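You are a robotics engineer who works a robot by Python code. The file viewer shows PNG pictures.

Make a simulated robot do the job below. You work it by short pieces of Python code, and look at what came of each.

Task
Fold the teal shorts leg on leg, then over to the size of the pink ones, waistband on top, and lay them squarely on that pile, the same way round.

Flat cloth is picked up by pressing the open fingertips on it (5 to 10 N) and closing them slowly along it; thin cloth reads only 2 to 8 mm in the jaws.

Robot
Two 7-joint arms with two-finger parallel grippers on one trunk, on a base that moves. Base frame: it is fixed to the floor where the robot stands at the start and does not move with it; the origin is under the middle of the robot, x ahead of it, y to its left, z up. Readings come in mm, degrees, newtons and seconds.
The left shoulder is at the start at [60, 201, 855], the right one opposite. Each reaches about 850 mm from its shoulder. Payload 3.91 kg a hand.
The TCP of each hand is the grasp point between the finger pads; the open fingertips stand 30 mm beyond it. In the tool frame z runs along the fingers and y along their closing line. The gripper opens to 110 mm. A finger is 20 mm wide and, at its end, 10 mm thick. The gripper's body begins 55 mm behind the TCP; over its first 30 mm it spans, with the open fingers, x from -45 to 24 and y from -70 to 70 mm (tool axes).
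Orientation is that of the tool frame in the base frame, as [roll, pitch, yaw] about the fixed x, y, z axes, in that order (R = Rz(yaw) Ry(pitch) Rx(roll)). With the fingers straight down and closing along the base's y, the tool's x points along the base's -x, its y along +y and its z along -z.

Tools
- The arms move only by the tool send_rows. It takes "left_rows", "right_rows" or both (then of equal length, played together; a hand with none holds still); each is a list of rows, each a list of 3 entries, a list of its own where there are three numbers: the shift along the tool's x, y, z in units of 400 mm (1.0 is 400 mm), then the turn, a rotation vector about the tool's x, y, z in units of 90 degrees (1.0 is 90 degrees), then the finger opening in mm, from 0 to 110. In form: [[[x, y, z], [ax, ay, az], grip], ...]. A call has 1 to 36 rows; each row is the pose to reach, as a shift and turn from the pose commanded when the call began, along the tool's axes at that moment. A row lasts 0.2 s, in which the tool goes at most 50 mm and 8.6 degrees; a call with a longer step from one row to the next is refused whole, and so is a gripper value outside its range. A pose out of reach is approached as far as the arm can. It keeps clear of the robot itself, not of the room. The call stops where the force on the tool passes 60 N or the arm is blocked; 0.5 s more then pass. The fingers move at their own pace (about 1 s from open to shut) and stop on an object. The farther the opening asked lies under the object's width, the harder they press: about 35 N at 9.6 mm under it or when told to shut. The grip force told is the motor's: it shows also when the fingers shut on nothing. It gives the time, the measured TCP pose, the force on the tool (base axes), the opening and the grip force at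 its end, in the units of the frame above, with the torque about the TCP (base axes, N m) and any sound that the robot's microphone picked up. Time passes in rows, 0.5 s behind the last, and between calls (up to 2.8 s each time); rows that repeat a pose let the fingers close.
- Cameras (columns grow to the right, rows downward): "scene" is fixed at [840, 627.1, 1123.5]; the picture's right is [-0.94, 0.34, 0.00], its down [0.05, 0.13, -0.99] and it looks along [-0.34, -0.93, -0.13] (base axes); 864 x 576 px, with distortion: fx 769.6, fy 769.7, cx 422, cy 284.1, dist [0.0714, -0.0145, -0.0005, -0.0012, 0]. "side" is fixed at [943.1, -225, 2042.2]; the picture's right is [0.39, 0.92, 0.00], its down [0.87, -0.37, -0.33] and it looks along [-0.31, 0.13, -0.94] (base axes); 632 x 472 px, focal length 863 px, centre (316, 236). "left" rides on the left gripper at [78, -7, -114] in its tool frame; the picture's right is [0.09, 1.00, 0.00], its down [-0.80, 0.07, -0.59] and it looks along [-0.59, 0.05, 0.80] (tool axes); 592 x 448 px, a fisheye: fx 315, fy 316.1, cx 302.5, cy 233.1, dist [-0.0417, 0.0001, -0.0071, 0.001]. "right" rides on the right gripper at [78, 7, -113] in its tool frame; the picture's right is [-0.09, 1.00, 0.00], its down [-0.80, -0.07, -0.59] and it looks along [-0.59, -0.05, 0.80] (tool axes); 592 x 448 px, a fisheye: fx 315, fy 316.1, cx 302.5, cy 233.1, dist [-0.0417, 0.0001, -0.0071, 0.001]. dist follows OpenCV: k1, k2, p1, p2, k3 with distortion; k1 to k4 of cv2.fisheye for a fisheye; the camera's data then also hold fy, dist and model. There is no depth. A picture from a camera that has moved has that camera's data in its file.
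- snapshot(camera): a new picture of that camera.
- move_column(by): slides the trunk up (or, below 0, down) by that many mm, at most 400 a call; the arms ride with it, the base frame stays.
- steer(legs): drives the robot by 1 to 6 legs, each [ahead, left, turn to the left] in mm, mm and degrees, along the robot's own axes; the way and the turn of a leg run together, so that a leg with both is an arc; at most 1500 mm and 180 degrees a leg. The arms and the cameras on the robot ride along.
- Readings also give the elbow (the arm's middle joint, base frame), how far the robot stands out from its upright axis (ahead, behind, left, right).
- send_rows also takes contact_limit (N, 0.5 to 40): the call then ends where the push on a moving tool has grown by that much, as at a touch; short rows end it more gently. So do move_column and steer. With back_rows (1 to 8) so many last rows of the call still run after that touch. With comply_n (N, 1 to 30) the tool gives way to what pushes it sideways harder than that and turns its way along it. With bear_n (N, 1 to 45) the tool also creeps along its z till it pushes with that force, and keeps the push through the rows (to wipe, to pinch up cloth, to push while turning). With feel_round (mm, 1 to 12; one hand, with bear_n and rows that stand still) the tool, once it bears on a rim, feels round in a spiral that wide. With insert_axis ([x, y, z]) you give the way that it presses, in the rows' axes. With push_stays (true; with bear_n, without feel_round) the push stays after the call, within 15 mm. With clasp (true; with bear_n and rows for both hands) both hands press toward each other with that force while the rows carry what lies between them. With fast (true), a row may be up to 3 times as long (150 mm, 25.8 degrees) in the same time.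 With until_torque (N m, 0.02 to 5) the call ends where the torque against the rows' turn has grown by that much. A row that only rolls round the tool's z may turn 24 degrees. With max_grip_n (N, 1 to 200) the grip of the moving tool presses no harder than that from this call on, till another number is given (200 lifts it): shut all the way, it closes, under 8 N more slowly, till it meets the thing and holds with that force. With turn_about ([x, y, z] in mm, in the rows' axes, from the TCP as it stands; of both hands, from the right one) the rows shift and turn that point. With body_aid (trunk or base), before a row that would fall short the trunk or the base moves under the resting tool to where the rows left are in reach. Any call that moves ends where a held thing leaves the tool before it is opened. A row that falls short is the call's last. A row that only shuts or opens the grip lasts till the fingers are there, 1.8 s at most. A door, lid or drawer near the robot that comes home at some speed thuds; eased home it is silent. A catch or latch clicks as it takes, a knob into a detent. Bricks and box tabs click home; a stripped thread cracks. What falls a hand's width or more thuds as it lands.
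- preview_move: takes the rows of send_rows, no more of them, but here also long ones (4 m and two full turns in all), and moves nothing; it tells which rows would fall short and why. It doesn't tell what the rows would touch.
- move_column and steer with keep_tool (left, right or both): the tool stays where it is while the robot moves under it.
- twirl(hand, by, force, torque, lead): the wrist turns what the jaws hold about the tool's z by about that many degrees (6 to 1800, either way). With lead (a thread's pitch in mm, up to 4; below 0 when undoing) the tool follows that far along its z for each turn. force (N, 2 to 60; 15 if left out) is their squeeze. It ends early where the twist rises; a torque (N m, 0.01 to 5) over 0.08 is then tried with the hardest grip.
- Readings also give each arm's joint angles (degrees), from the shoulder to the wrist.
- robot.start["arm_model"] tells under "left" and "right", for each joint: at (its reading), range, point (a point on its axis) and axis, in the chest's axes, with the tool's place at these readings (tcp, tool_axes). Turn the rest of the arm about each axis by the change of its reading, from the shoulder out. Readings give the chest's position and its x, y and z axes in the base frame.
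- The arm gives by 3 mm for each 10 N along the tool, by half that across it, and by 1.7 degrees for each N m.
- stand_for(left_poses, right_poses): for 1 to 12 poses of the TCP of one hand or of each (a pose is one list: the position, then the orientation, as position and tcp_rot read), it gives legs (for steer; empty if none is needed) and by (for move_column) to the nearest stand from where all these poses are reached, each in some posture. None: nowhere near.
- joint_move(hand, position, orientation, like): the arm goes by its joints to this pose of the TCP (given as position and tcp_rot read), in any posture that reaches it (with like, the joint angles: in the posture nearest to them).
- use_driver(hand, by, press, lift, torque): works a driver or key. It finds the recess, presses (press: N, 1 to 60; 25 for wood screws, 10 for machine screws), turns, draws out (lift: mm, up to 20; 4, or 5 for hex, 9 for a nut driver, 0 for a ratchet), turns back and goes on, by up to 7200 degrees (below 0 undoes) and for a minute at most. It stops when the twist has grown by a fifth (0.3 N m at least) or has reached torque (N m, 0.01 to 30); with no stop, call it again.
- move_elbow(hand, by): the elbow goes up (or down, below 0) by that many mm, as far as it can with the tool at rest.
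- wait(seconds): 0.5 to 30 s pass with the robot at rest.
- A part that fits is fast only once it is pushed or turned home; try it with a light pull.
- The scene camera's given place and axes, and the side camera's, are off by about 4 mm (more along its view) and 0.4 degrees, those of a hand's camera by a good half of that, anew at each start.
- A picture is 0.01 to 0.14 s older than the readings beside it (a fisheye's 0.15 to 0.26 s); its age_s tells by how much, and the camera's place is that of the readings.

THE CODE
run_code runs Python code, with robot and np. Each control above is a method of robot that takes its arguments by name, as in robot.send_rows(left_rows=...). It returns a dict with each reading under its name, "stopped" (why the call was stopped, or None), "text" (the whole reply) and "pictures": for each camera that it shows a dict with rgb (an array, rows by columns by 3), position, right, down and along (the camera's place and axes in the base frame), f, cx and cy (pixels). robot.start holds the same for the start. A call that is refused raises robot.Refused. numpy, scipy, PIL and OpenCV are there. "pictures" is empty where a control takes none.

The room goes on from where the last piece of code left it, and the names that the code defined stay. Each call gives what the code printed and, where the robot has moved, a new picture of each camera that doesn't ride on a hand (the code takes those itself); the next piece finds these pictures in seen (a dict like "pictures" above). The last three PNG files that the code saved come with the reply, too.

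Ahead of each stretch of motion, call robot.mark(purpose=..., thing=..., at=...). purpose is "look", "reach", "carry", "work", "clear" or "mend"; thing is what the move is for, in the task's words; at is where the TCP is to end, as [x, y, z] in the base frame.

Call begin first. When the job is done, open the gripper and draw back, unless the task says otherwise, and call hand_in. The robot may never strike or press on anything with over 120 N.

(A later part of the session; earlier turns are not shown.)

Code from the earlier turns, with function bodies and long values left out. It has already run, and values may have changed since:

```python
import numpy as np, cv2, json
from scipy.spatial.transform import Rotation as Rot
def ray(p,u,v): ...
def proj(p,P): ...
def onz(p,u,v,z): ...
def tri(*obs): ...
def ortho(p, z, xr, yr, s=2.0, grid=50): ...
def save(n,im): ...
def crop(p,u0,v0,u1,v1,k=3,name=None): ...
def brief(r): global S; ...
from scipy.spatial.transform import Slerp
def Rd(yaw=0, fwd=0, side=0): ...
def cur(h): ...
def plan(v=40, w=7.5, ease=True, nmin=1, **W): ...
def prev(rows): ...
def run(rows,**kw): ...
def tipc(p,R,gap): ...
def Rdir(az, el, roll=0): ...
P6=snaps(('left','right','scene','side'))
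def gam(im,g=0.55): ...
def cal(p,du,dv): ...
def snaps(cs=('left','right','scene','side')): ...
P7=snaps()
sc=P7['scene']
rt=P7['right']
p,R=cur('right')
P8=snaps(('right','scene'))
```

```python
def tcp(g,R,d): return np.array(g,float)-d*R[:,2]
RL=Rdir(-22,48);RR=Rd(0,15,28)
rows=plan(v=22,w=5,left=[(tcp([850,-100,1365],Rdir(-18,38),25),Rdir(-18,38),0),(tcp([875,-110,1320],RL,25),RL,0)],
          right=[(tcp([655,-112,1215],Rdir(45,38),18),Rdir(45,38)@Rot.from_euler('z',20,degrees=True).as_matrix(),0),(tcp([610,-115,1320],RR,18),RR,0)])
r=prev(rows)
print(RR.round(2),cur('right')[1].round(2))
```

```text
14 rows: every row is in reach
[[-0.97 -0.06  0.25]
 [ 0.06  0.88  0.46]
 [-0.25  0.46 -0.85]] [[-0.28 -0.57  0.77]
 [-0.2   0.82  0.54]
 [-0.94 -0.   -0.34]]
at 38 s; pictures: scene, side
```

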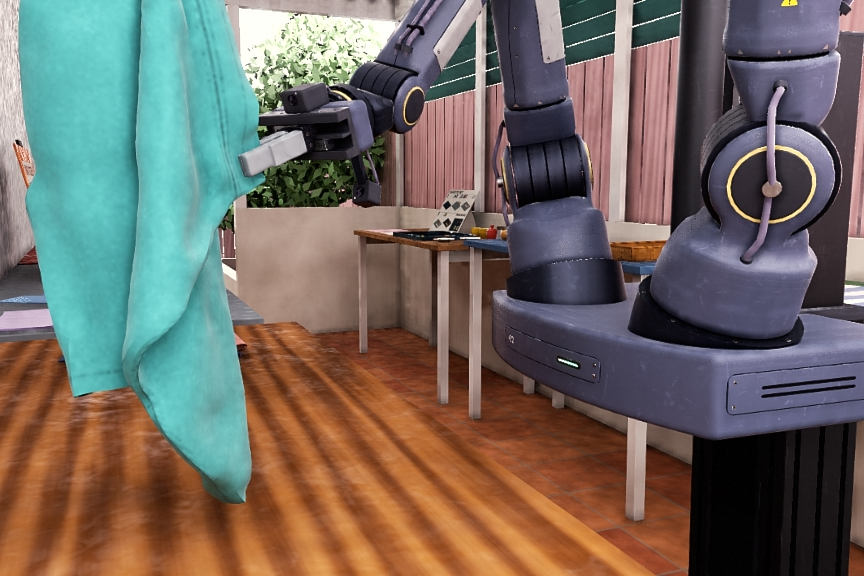

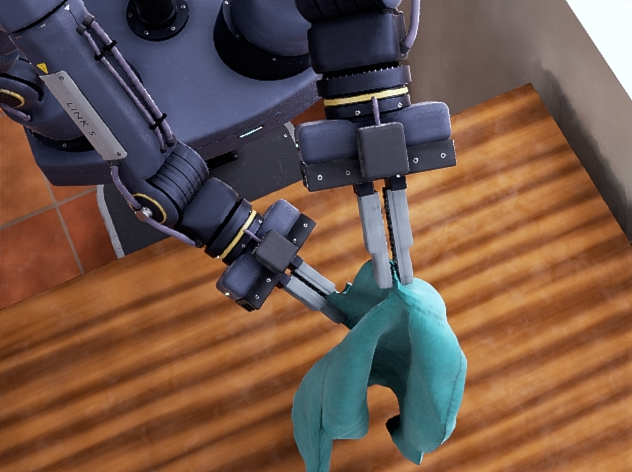

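```python
def mid(Ra,Rb,t=0.5): return Slerp([0,1],Rot.from_matrix(np.array([Ra,Rb])))(t).as_matrix()
RLm=mid(cur('left')[1],RL);RRm=mid(cur('right')[1],RR)
rows=plan(v=20,w=5,left=[(tcp([848,-100,1368],RLm,25),RLm,0),(tcp([875,-110,1320],RL,25),RL,0)],
          right=[(tcp([660,-112,1222],RRm,18),RRm,0),(tcp([610,-115,1320],RR,18),RR,0)])
robot.mark(purpose='work',thing='teal shorts, spread by the waistband',at=tcp([875,-110,1320],RL,25).tolist())
r=run(rows)
P9=snaps()
save('a.png',gam(crop(P9['right'],0,0,592,448,2),0.7));save('b.png',gam(crop(P9['left'],0,0,592,448,2),0.7));crop(P9['side'],130,150,480,472,3,'c.png')
```

```text
t 41.8 stopped None
left [858.5, -104.1, 1338.9] [-179.6, 41.8, 158.1] F [-3.8, -0.1, -0.7] gap 4.8 21.1 J [-23.2, 33.2, 6.0, 53.8, -23.7, 60.4, 3.9]
right [606.7, -124.4, 1335.5] [151.1, 14.3, 176.3] F [3.9, 0.5, -1.3] gap 3.5 13.2 J [-66.3, 10.8, -27.9, 85.1, 2.8, 68.7, 36.4]
base [225.8, -151.1, -0.1] chest [226.6, -150.1, 1135.7]
["left joints allow a turn about the tool's z of: [180.0, -180.0]", "right joints allow a turn about the tool's z of: [140.0, -210.0]"]
at 42 s; pictures: scene, side, a.png, b.png, c.png
```

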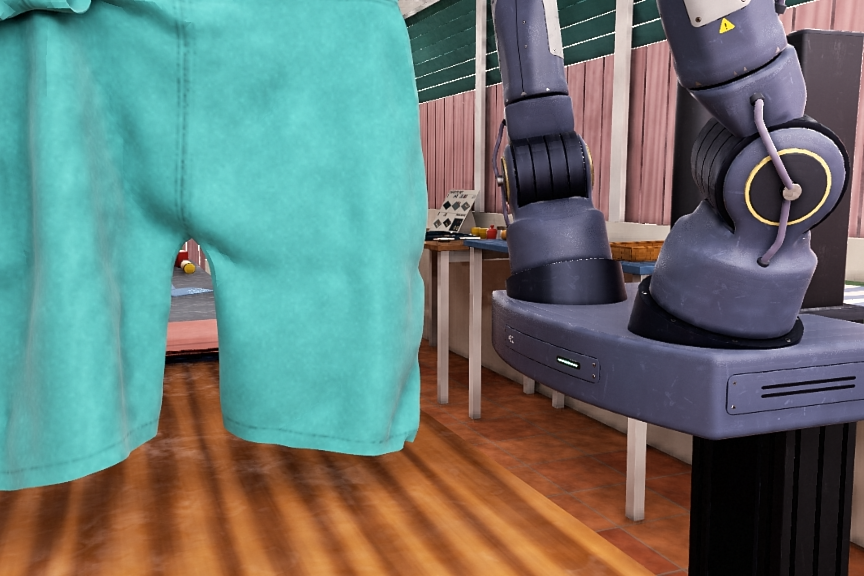

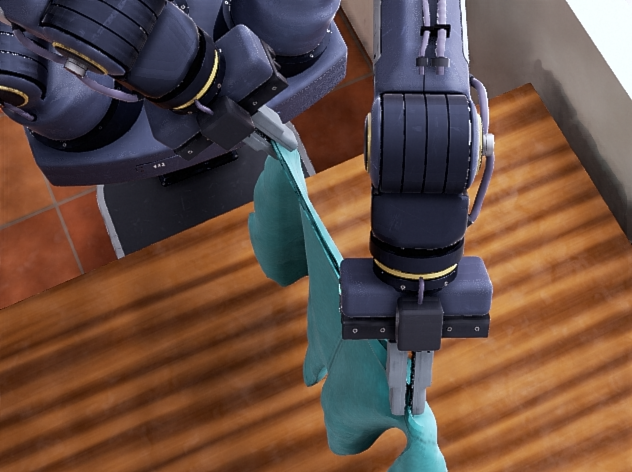

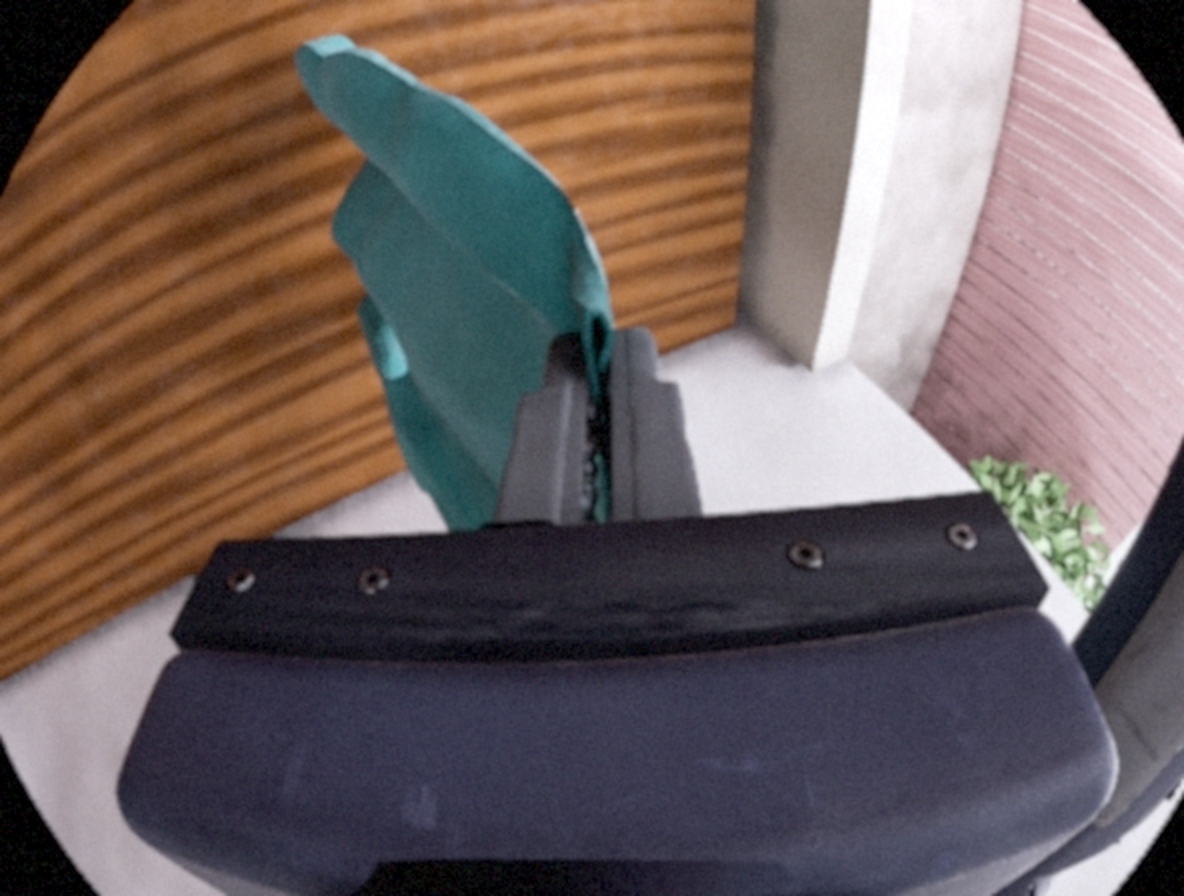

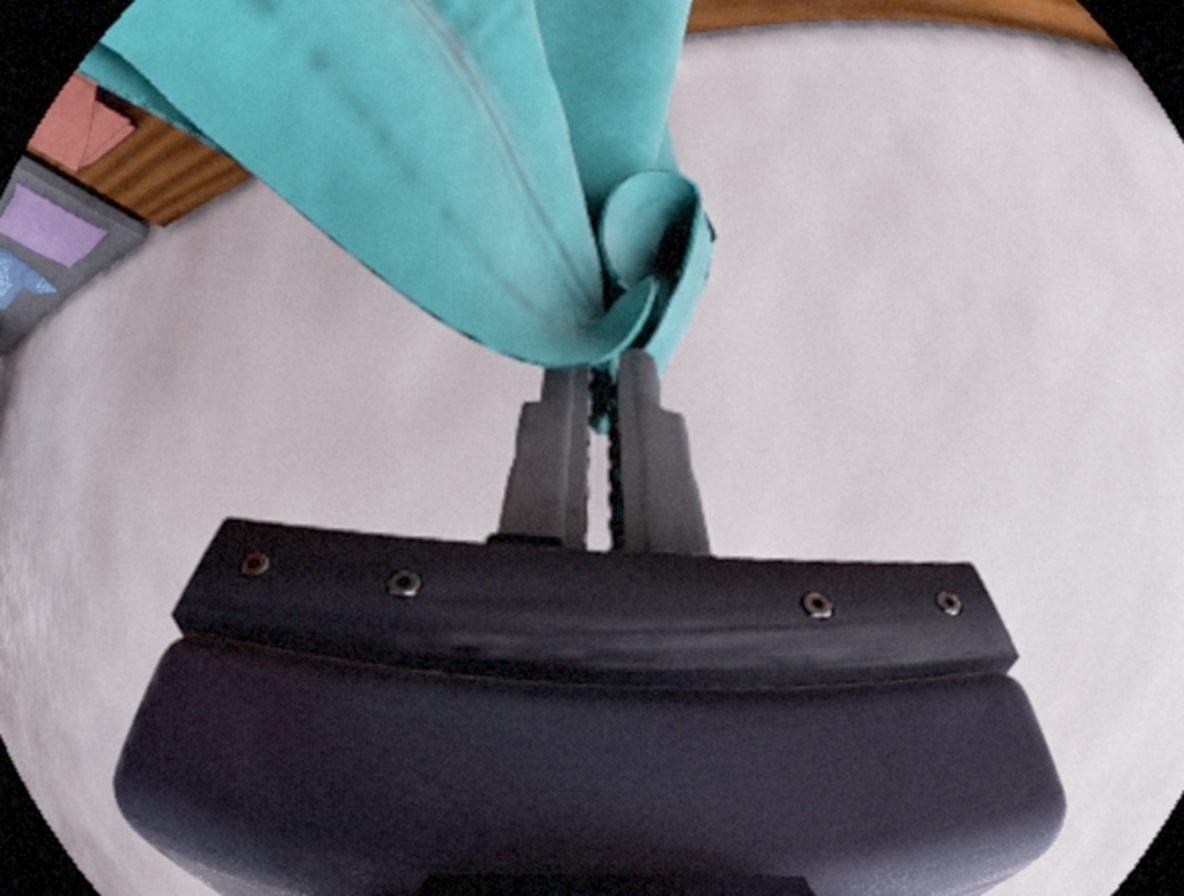

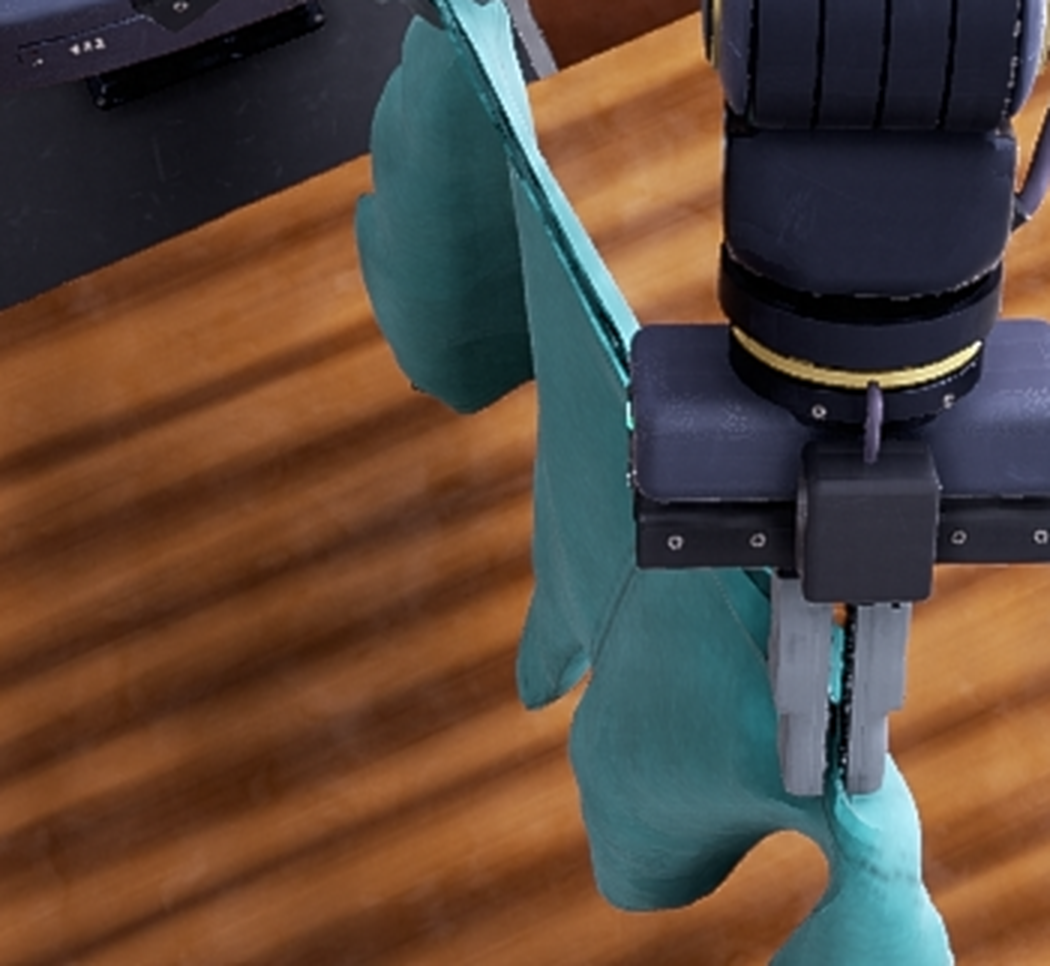

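```python
def ony(p,u,v,y):
    o,d=ray(p,u,v); return (o+d*(y-o[1])/d[1]).round()
sc=P9['scene']
for n,uv in dict(seam_top=(182,2),crotch=(190,238),near_top=(398,2),near_mid=(427,200),near_hem_out=(416,440),near_hem_in=(224,428),far_hem_in=(158,434),far_hem=(0,490),loop=(88,12)).items(): print(n,ony(sc,*uv,-113))
crop(sc,0,0,440,500,2,'a.png')
```

```text
seam_top [ 787. -113. 1280.]
crotch [ 790. -113. 1073.]
near_top [ 587. -113. 1296.]
near_mid [ 557. -113. 1107.]
near_hem_out [ 569. -113.  854.]
near_hem_in [ 765. -113.  890.]
far_hem_in [ 825. -113.  891.]
far_hem [ 954. -113.  857.]
loop [ 863. -113. 1265.]
at 42 s; pictures: a.png
```

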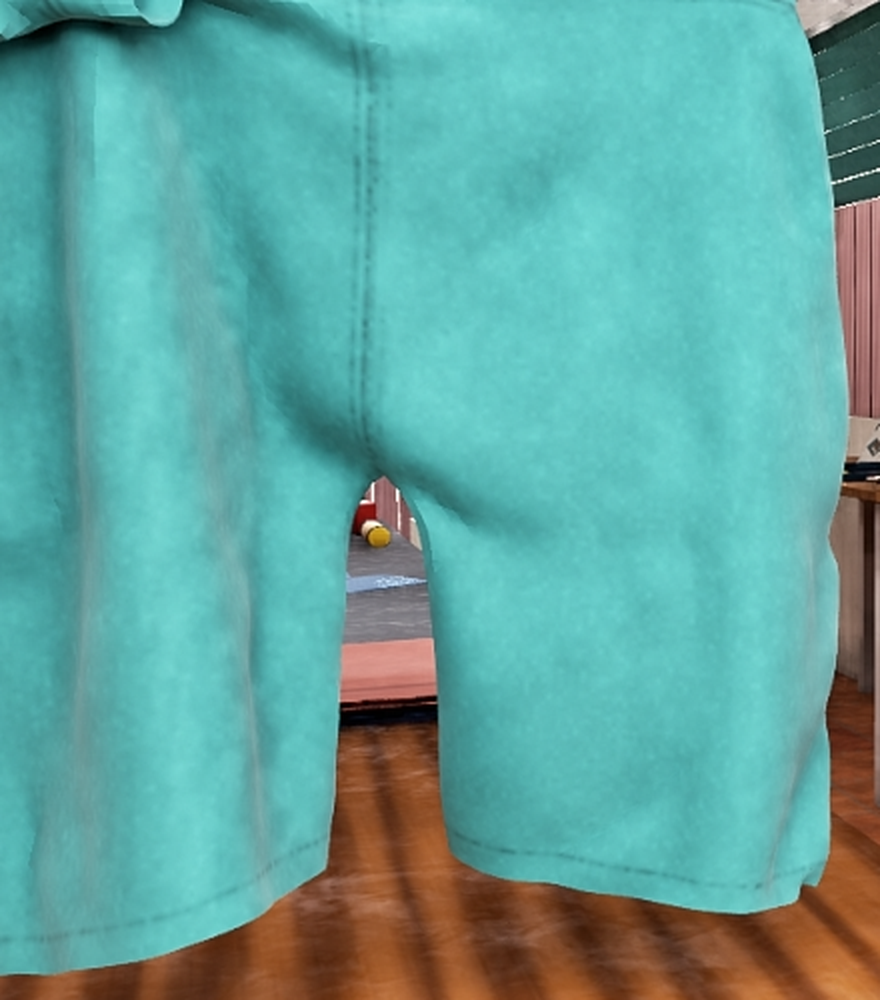

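```python
robot.mark(purpose='carry',thing='teal shorts, lay them flat',at=[815,-540,825])
r=robot.steer(legs=[[-40,170,0]]); brief(r)
gl=cur('left')[0]+25*cur('left')[1][:,2];gr=cur('right')[0]+18*cur('right')[1][:,2];print(gl,gr)
RL1=Rdir(-12,52);RR1=Rd(0,10,30)
y0=gl[1]
rows=plan(v=22,w=5,left=[(tcp([gl[0]-2,y0-15,1265],RL,25),RL,0),(tcp([gl[0]-3,y0-165,1115],RL1,25),RL1,0)],
          right=[(tcp([gr[0],y0-15,1265],RR,18),RR,0),(tcp([gr[0],y0-165,1115],RR1,18),RR1,0)])
r=prev(rows)
```

```text
t 43.8 stopped None
left [818.2, 67.0, 1338.5] [-180.0, 41.7, 157.8] F [-4.2, -0.5, -1.0] gap 4.8 21.3 J [-23.3, 33.3, 5.9, 53.8, -23.9, 60.4, 3.8]
right [566.2, 46.2, 1334.8] [151.1, 14.3, 176.4] F [3.6, 0.2, -1.2] gap 3.5 14.0 J [-66.3, 10.8, -27.9, 85.3, 2.7, 68.6, 36.3]
base [184.0, 17.9, -0.1] chest [186.3, 20.4, 1135.7]
[ 833.59793044   60.71622098 1319.83404544] [ 570.6308391    54.63751772 1319.52989982]
14 rows: every row is in reach
at 44 s; pictures: scene, side
```

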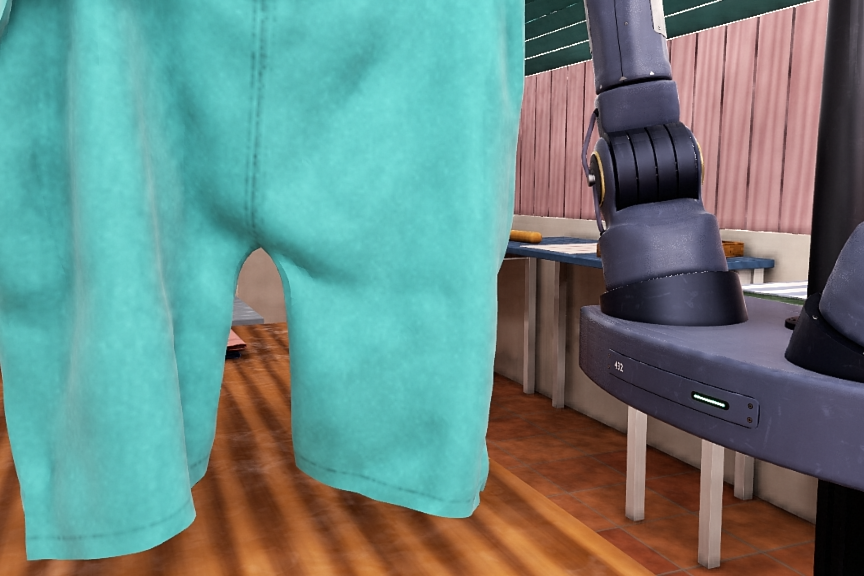

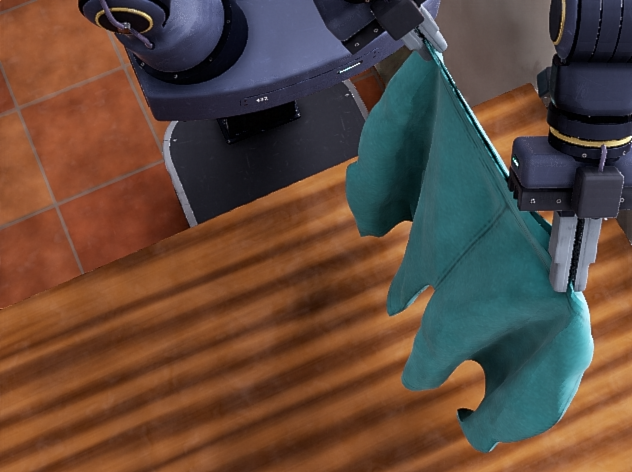

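```python
P10=snaps()
save('a.png',ortho(P10['side'],865,(480,1000),(-120,260),2.2))
save('b.png',gam(crop(P10['left'],0,0,592,448,2),0.7));save('c.png',gam(crop(P10['right'],0,0,592,448,2),0.7))
```

```text
at 47 s; pictures: a.png, b.png, c.png
```

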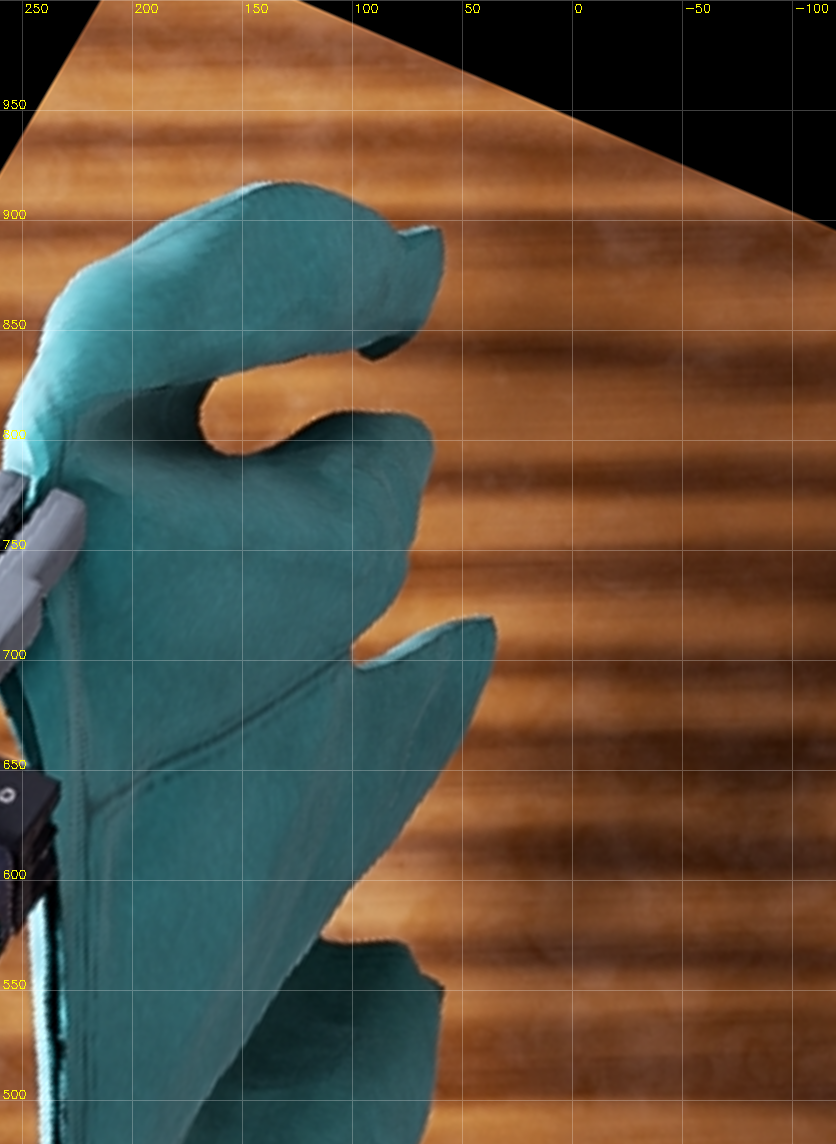

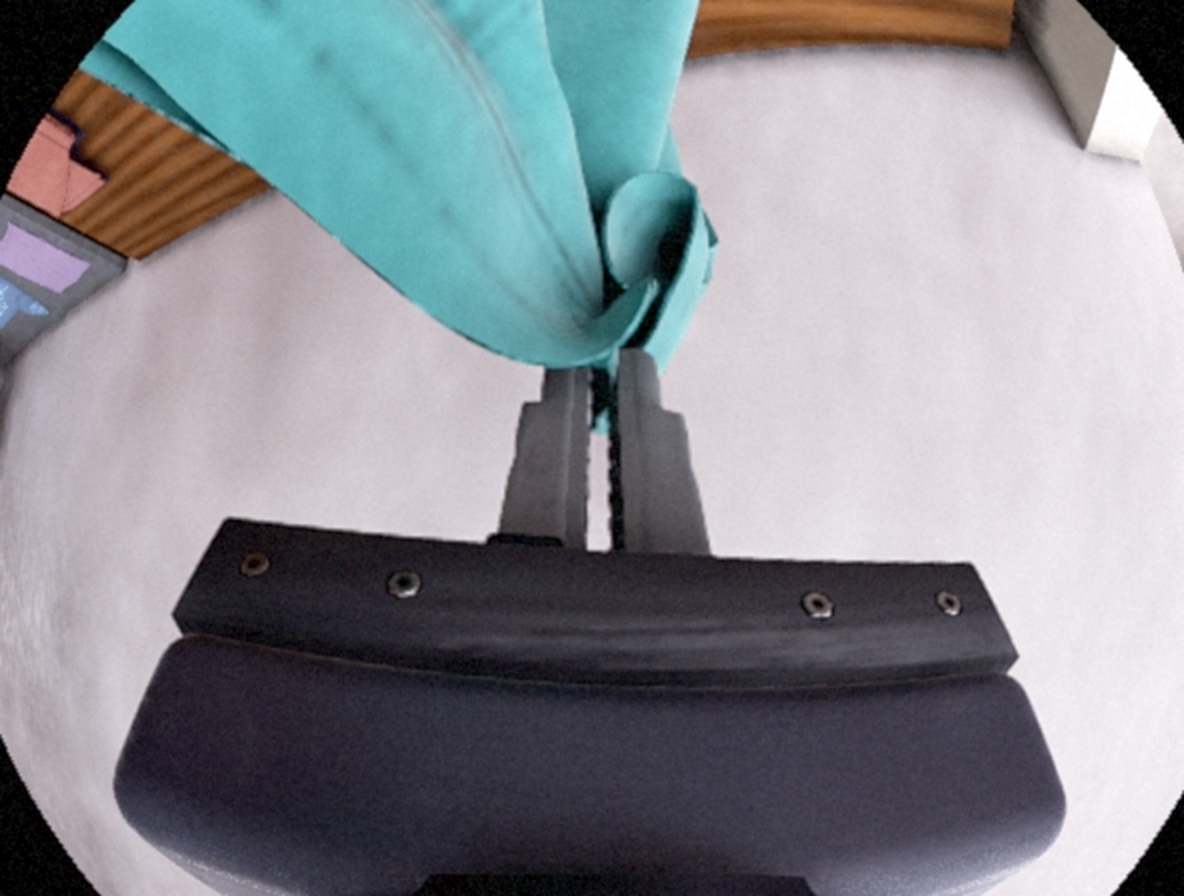

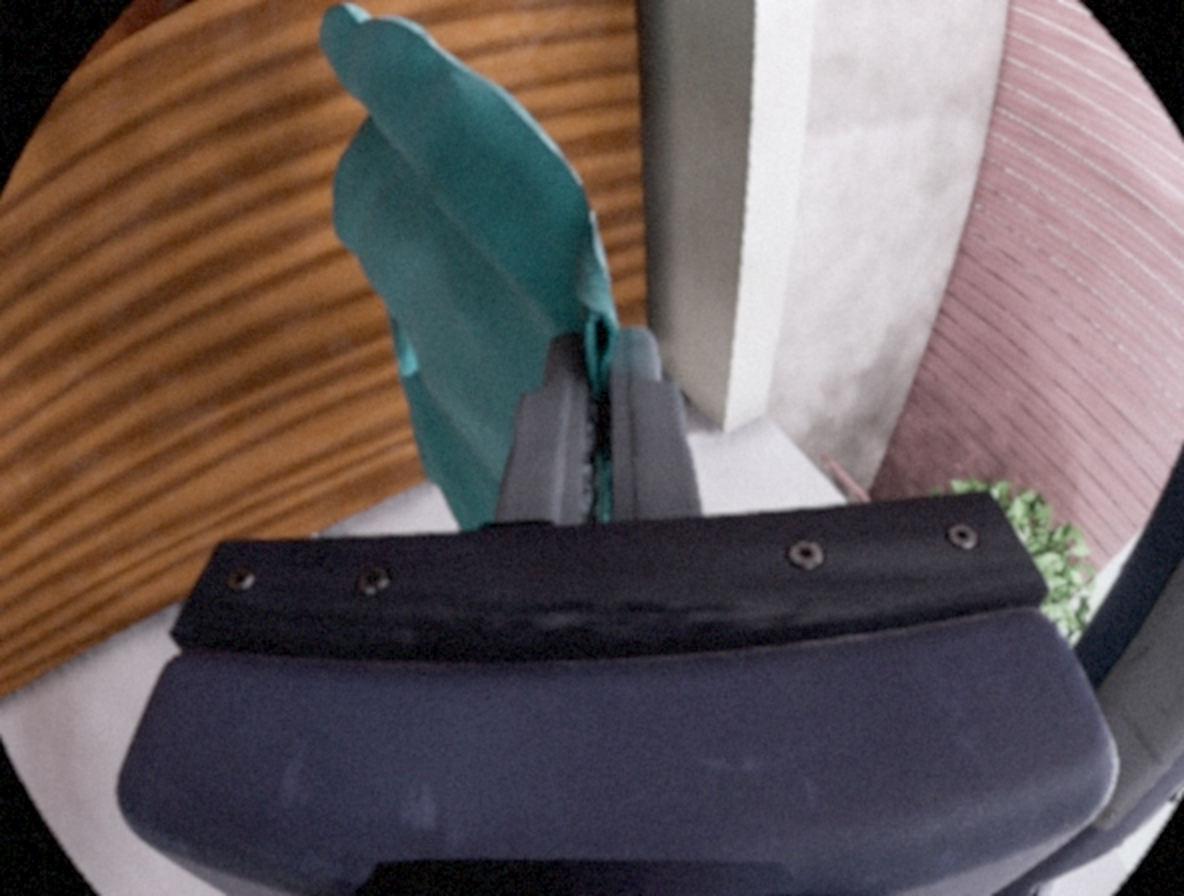

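```python
r=run(rows)
```

```text
t 53.3 stopped None
left [815.5, -99.8, 1135.3] [-180.0, 38.0, 167.8] F [-1.7, 0.2, -0.6] gap 4.5 34.6 J [-40.9, 55.7, -8.2, 61.4, -33.7, 42.7, 39.7]
right [567.4, -112.6, 1130.1] [149.8, 9.5, 177.3] F [1.2, 0.0, -0.6] gap 3.5 13.9 J [-40.4, 5.0, -37.1, 118.1, 16.5, 48.6, -7.8]
base [183.9, 18.2, -0.1] chest [186.1, 20.9, 1135.7]
["left joints allow a turn about the tool's z of: [220.0, -170.0]", "right joints allow a turn about the tool's z of: [220.0, -160.0]"]
at 53 s; pictures: scene, side
```

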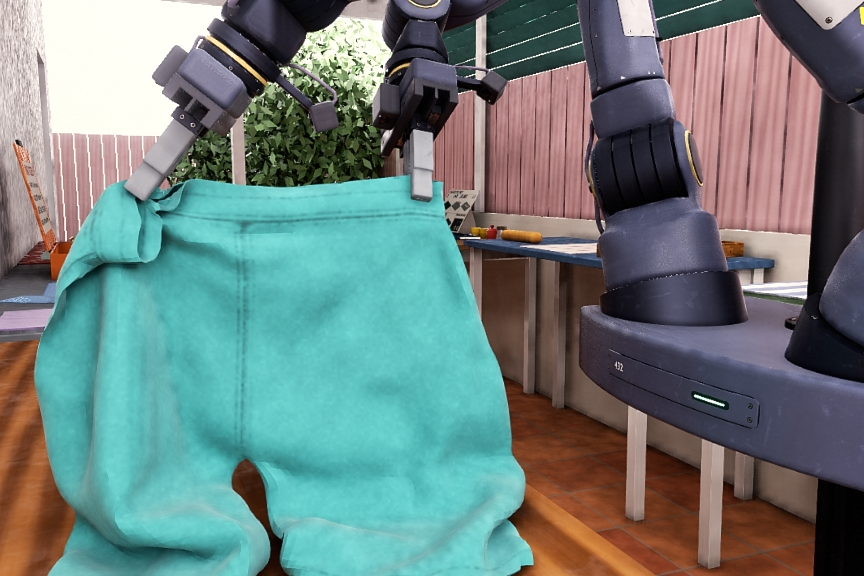

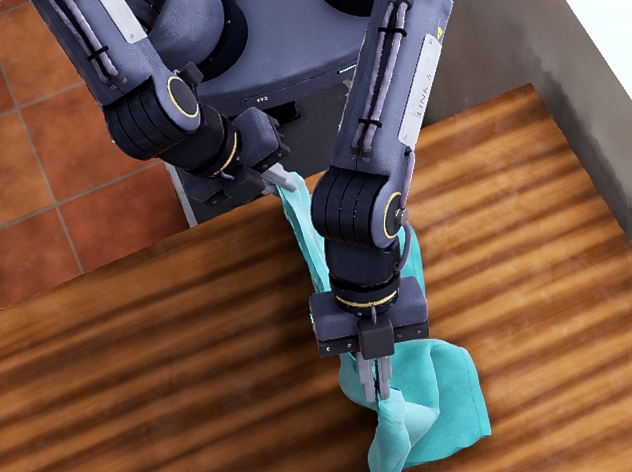

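```python
r=robot.steer(legs=[[0,-190,0]]); brief(r)
def gp(h,d): p,R=cur(h); return p+d*R[:,2]
gl=gp('left',25);gr=gp('right',18)
RL2=Rd(-3,30,5);RR2=Rd(0,6,32)
rows=plan(v=24,w=5,left=[(tcp([gl[0]+1,gl[1]-30,950],RL2,25),RL2,0)],right=[(tcp([gr[0],gl[1]-30,950],RR2,18),RR2,0)])
r=prev(rows)
if 'every row' in r['text']: r=run(rows)
```

```text
t 56.3 stopped None
left [815.1, -287.1, 1135.1] [-179.9, 38.0, 167.7] F [-1.6, 0.1, -0.9] gap 4.5 35.3 J [-40.9, 55.7, -8.2, 61.5, -33.7, 42.7, 39.7]
right [567.4, -298.7, 1130.2] [149.9, 9.5, 177.2] F [1.1, -0.1, -0.9] gap 3.5 13.5 J [-40.4, 5.0, -37.0, 118.1, 16.4, 48.6, -7.7]
base [187.3, -164.3, 0.2] chest [186.3, -164.8, 1135.7]
9 rows: every row is in reach
t 59.4 stopped None
left [818.7, -322.3, 971.8] [172.9, 29.7, 174.9] F [-1.1, 0.0, -0.3] gap 4.2 34.9 J [-42.2, 80.3, -13.5, 44.7, -32.0, 50.7, 51.9]
right [568.6, -328.8, 965.5] [148.0, 5.8, 178.2] F [0.6, 0.2, -0.3] gap 3.5 14.3 J [-11.3, 30.4, -28.1, 123.4, 49.0, 36.5, -56.0]
base [187.3, -164.4, 0.2] chest [186.4, -165.0, 1135.9]
["left joints allow a turn about the tool's z of: [230.0, -140.0]", "right joints allow a turn about the tool's z of: [240.0, -220.0]"]
at 60 s; pictures: scene, side
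```

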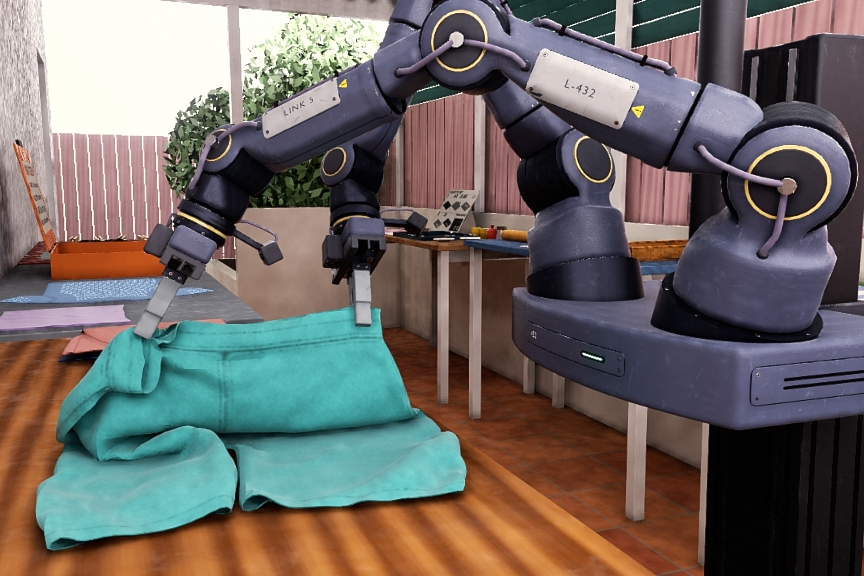

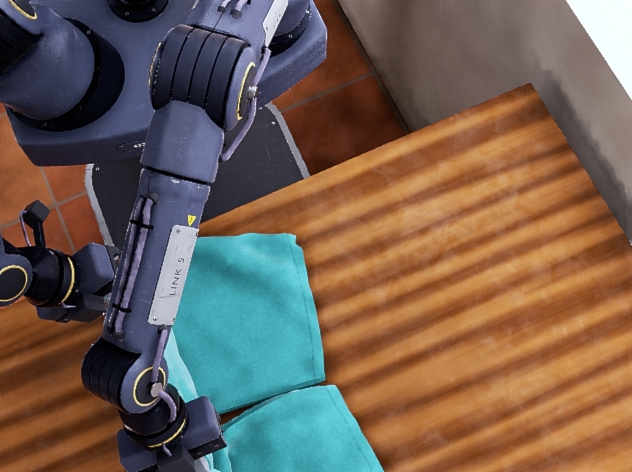

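```python
r=robot.steer(legs=[[0,-190,0]]); brief(r)
gl=gp('left',25);gr=gp('right',18)
RL3=Rd(0,32,8);RR3=Rd(0,3,38)
rows=plan(v=20,w=5,left=[(tcp([gl[0]+4,gl[1]-22,870],RL3,25),RL3,0),(tcp([gl[0]+5,gl[1]-38,816],RL3,25),RL3,0)],right=[(tcp([gr[0]+4,gl[1]-22,873],RR3,18),RR3,0),(tcp([gr[0]+5,gl[1]-38,822],RR3,18),RR3,0)])
r=prev(rows)
P11=snaps()
save('a.png',gam(crop(P11['right'],0,0,592,448,2),0.8))
```

```text
t 64.2 stopped None
left [818.3, -513.8, 971.7] [172.8, 29.7, 174.8] F [-0.8, 0.1, -0.8] gap 4.2 35.0 J [-42.2, 80.3, -13.5, 44.7, -32.0, 50.7, 51.9]
right [568.4, -520.0, 965.2] [148.0, 5.8, 178.1] F [0.5, 0.3, -0.4] gap 3.5 13.3 J [-11.2, 30.5, -28.1, 123.3, 49.0, 36.5, -56.0]
base [184.6, -353.4, -0.0] chest [186.4, -355.3, 1135.9]
9 rows: every row is in reach
at 65 s; pictures: scene, side, a.png
```

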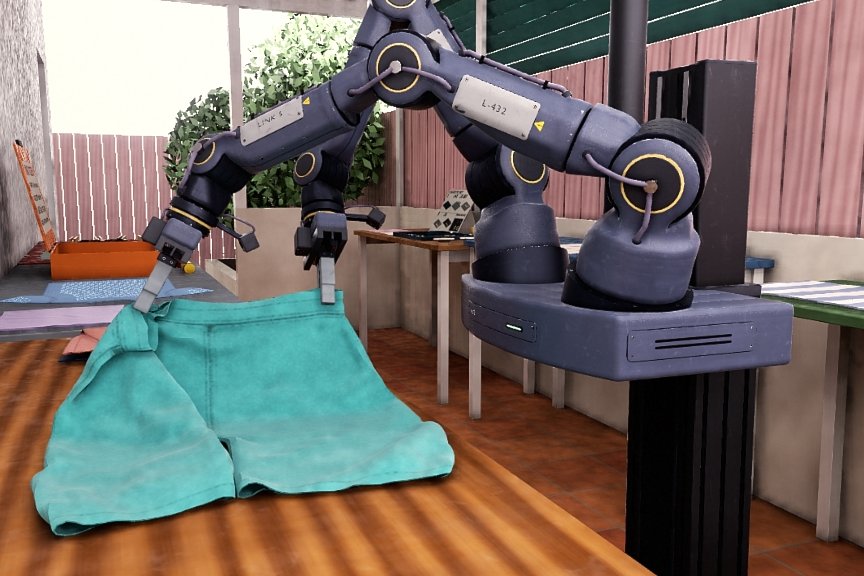

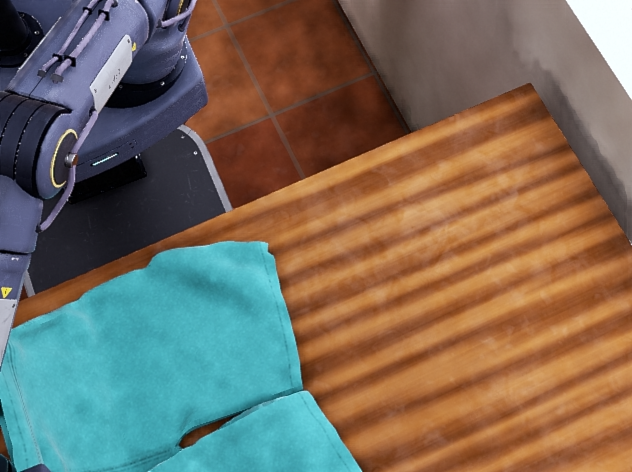

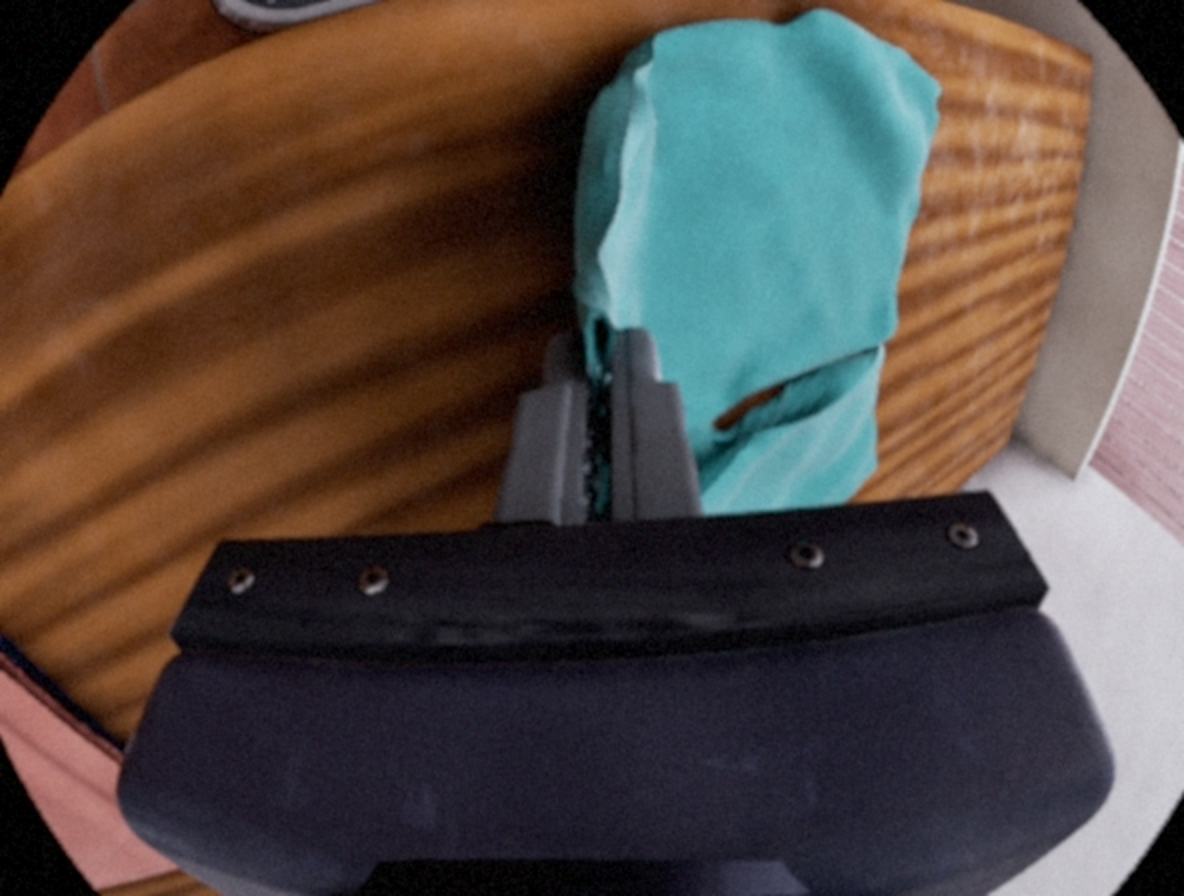

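```python
rows=plan(v=20,w=5,left=[(tcp([gl[0]+6,gl[1]-27,870],RL3,25),RL3,0),(tcp([gl[0]+9,gl[1]-44,818],RL3,25),RL3,0)],right=[(tcp([gr[0]+6,gl[1]-27,873],RR3,18),RR3,0),(tcp([gr[0]+9,gl[1]-44,824],RR3,18),RR3,0)])
r=prev(rows)
if 'every row' in r['text']: r=run(rows)
P11=snaps()
save('a.png',gam(crop(P11['right'],0,0,592,448,2),0.8));save('b.png',gam(crop(P11['left'],0,0,592,448,2),0.8));crop(P11['scene'],20,330,480,540,3,'c.png')
```

```text
9 rows: every row is in reach
t 67.0 stopped None
left [825.1, -558.6, 840.3] [171.1, 32.0, 177.3] F [-1.0, -0.7, 2.1] gap 4.5 34.9 J [-37.7, 113.3, -12.3, 1.9, -34.8, 61.7, 53.6]
right [577.8, -567.0, 838.2] [142.0, 3.0, 179.0] F [0.4, -0.3, 0.2] gap 3.5 13.4 J [12.5, 53.7, -20.1, 109.6, 58.3, 40.4, -78.8]
base [184.6, -353.5, -0.0] chest [186.4, -355.6, 1139.0]
["left joints allow a turn about the tool's z of: [220.0, -110.0]", "right joints allow a turn about the tool's z of: [260.0, -190.0]"]
at 67 s; pictures: scene, side, a.png, b.png, c.png
```

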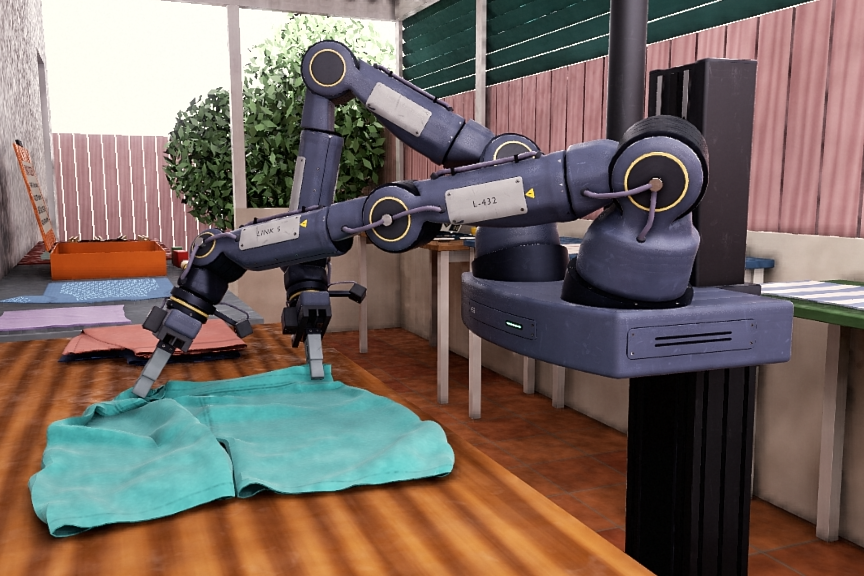

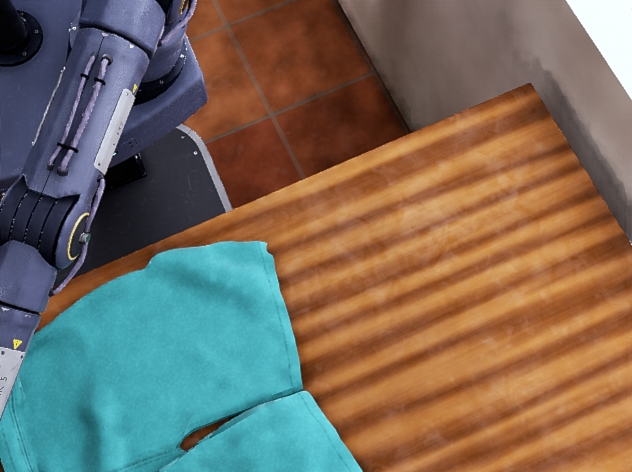

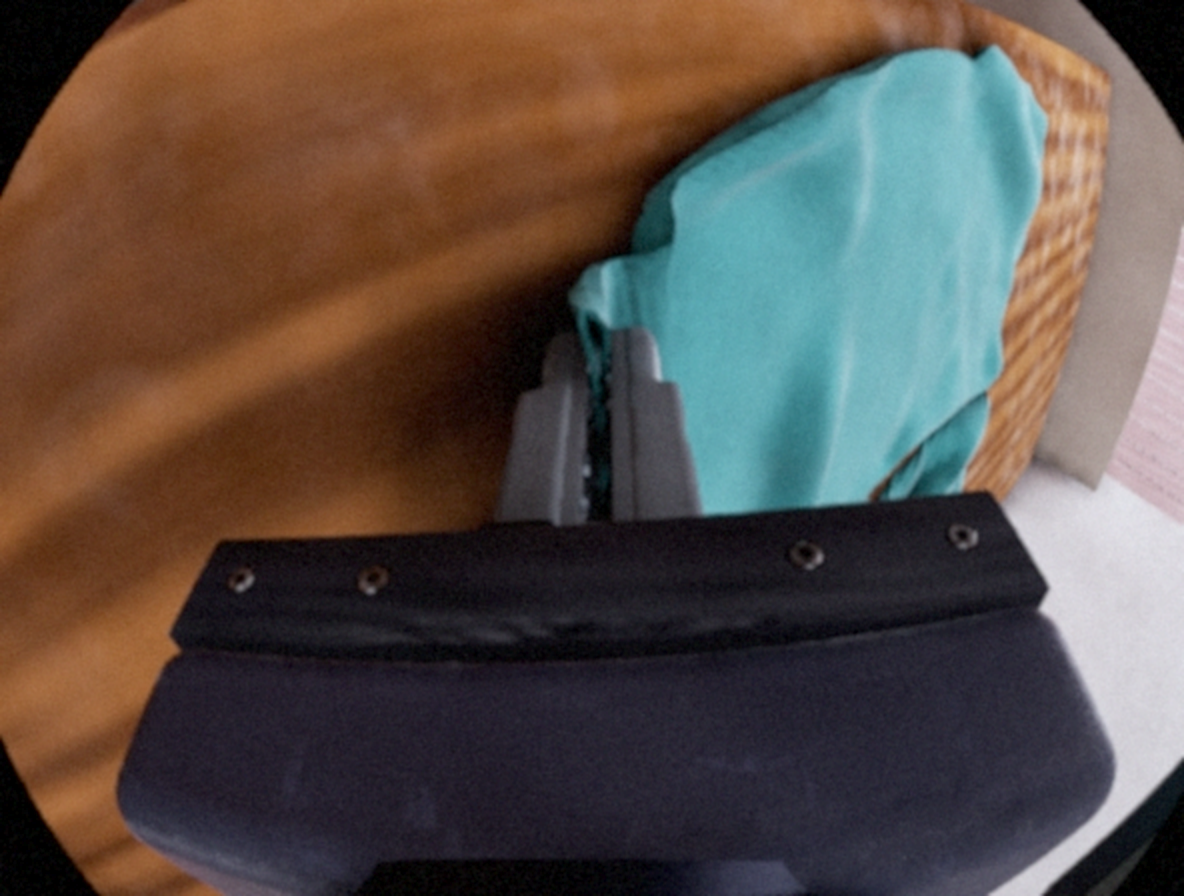

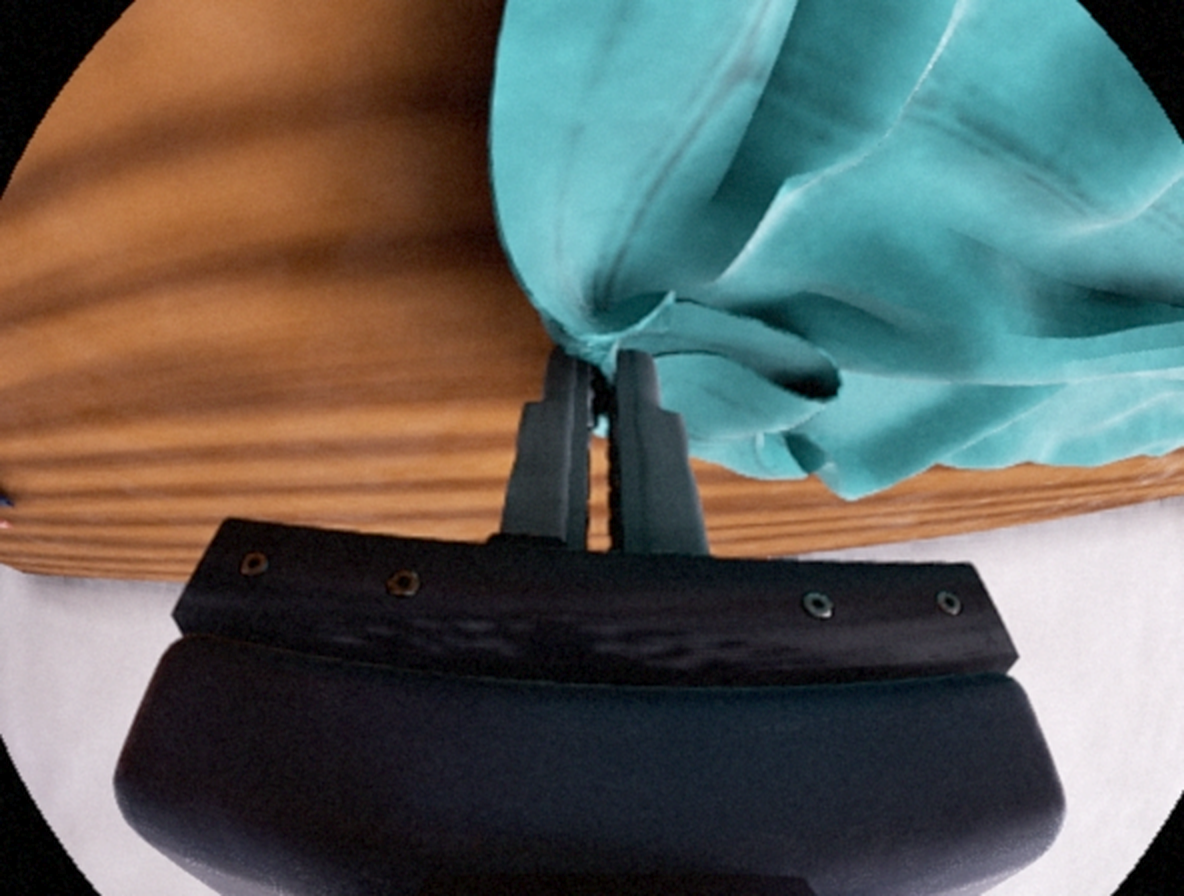

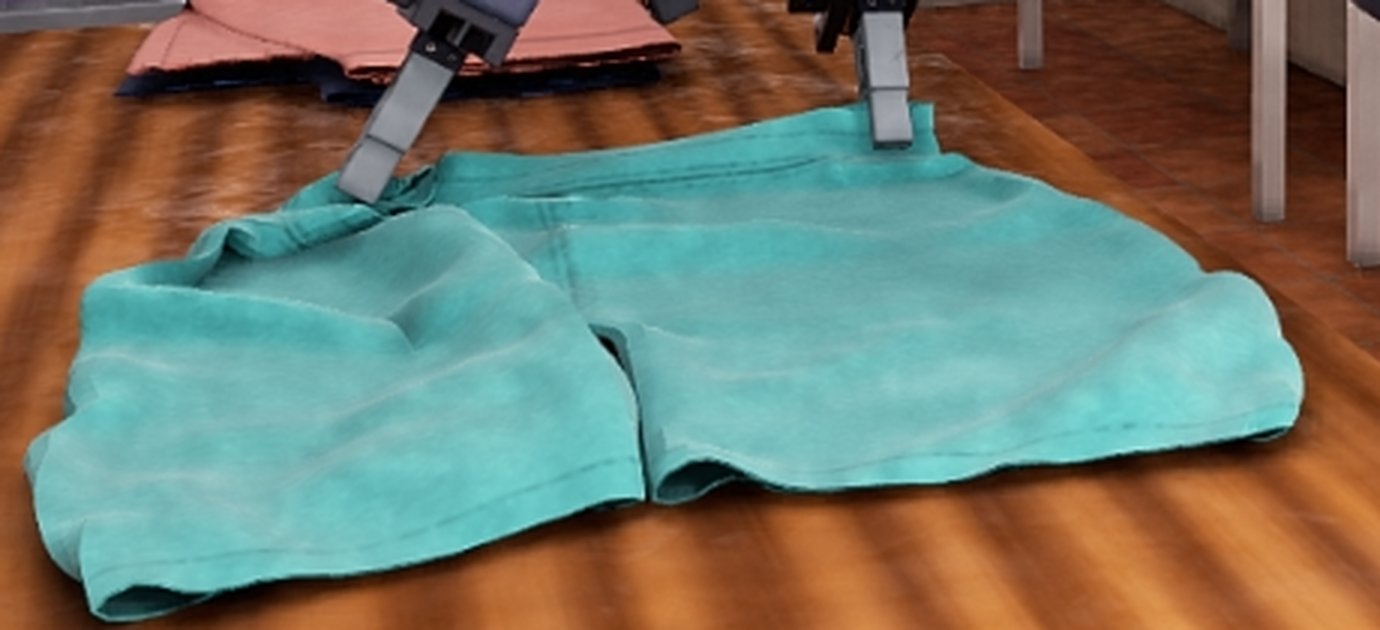

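```python
robot.mark(purpose='clear',thing='teal shorts, far waistband',at=[800,-470,1030])
p,R=cur('left')
rows=plan(v=30,left=[(p+[-2,0,6],None,26),(p+[-14,4,45],None,45),([790,-470,1030],Rd(0,8),50)])
rows['left_rows']=[[[0,0,0],[0,0,0],18],[[0,0,0],[0,0,0],24]]+[[a,b,max(g,26)] for a,b,g in rows['left_rows']]
r=run(rows)
P12=snaps()
save('a.png',ortho(P12['left'],806,(660,1100),(-640,-40),2.0));crop(P12['left'],150,0,592,290,3,'b.png');crop(P12['scene'],20,330,480,540,3,'c.png')
```

```text
t 79.6 stopped None
left [791.5, -470.5, 1029.6] [-180.0, 7.9, -179.9] F [-0.1, -0.3, 0.2] gap 49.3 0.1 J [-32.2, 73.3, 0.7, 38.9, -22.8, 73.2, 38.9]
right [577.6, -566.8, 838.5] [142.1, 3.0, 179.1] F [-0.2, -0.3, 0.5] gap 3.5 13.8 J [12.6, 53.8, -20.1, 109.5, 58.3, 40.3, -79.0]
base [184.6, -353.5, -0.0] chest [186.5, -355.3, 1140.2]
["left joints allow a turn about the tool's z of: [220.0, -140.0]"]
at 80 s; pictures: scene, side, a.png, b.png, c.png
```

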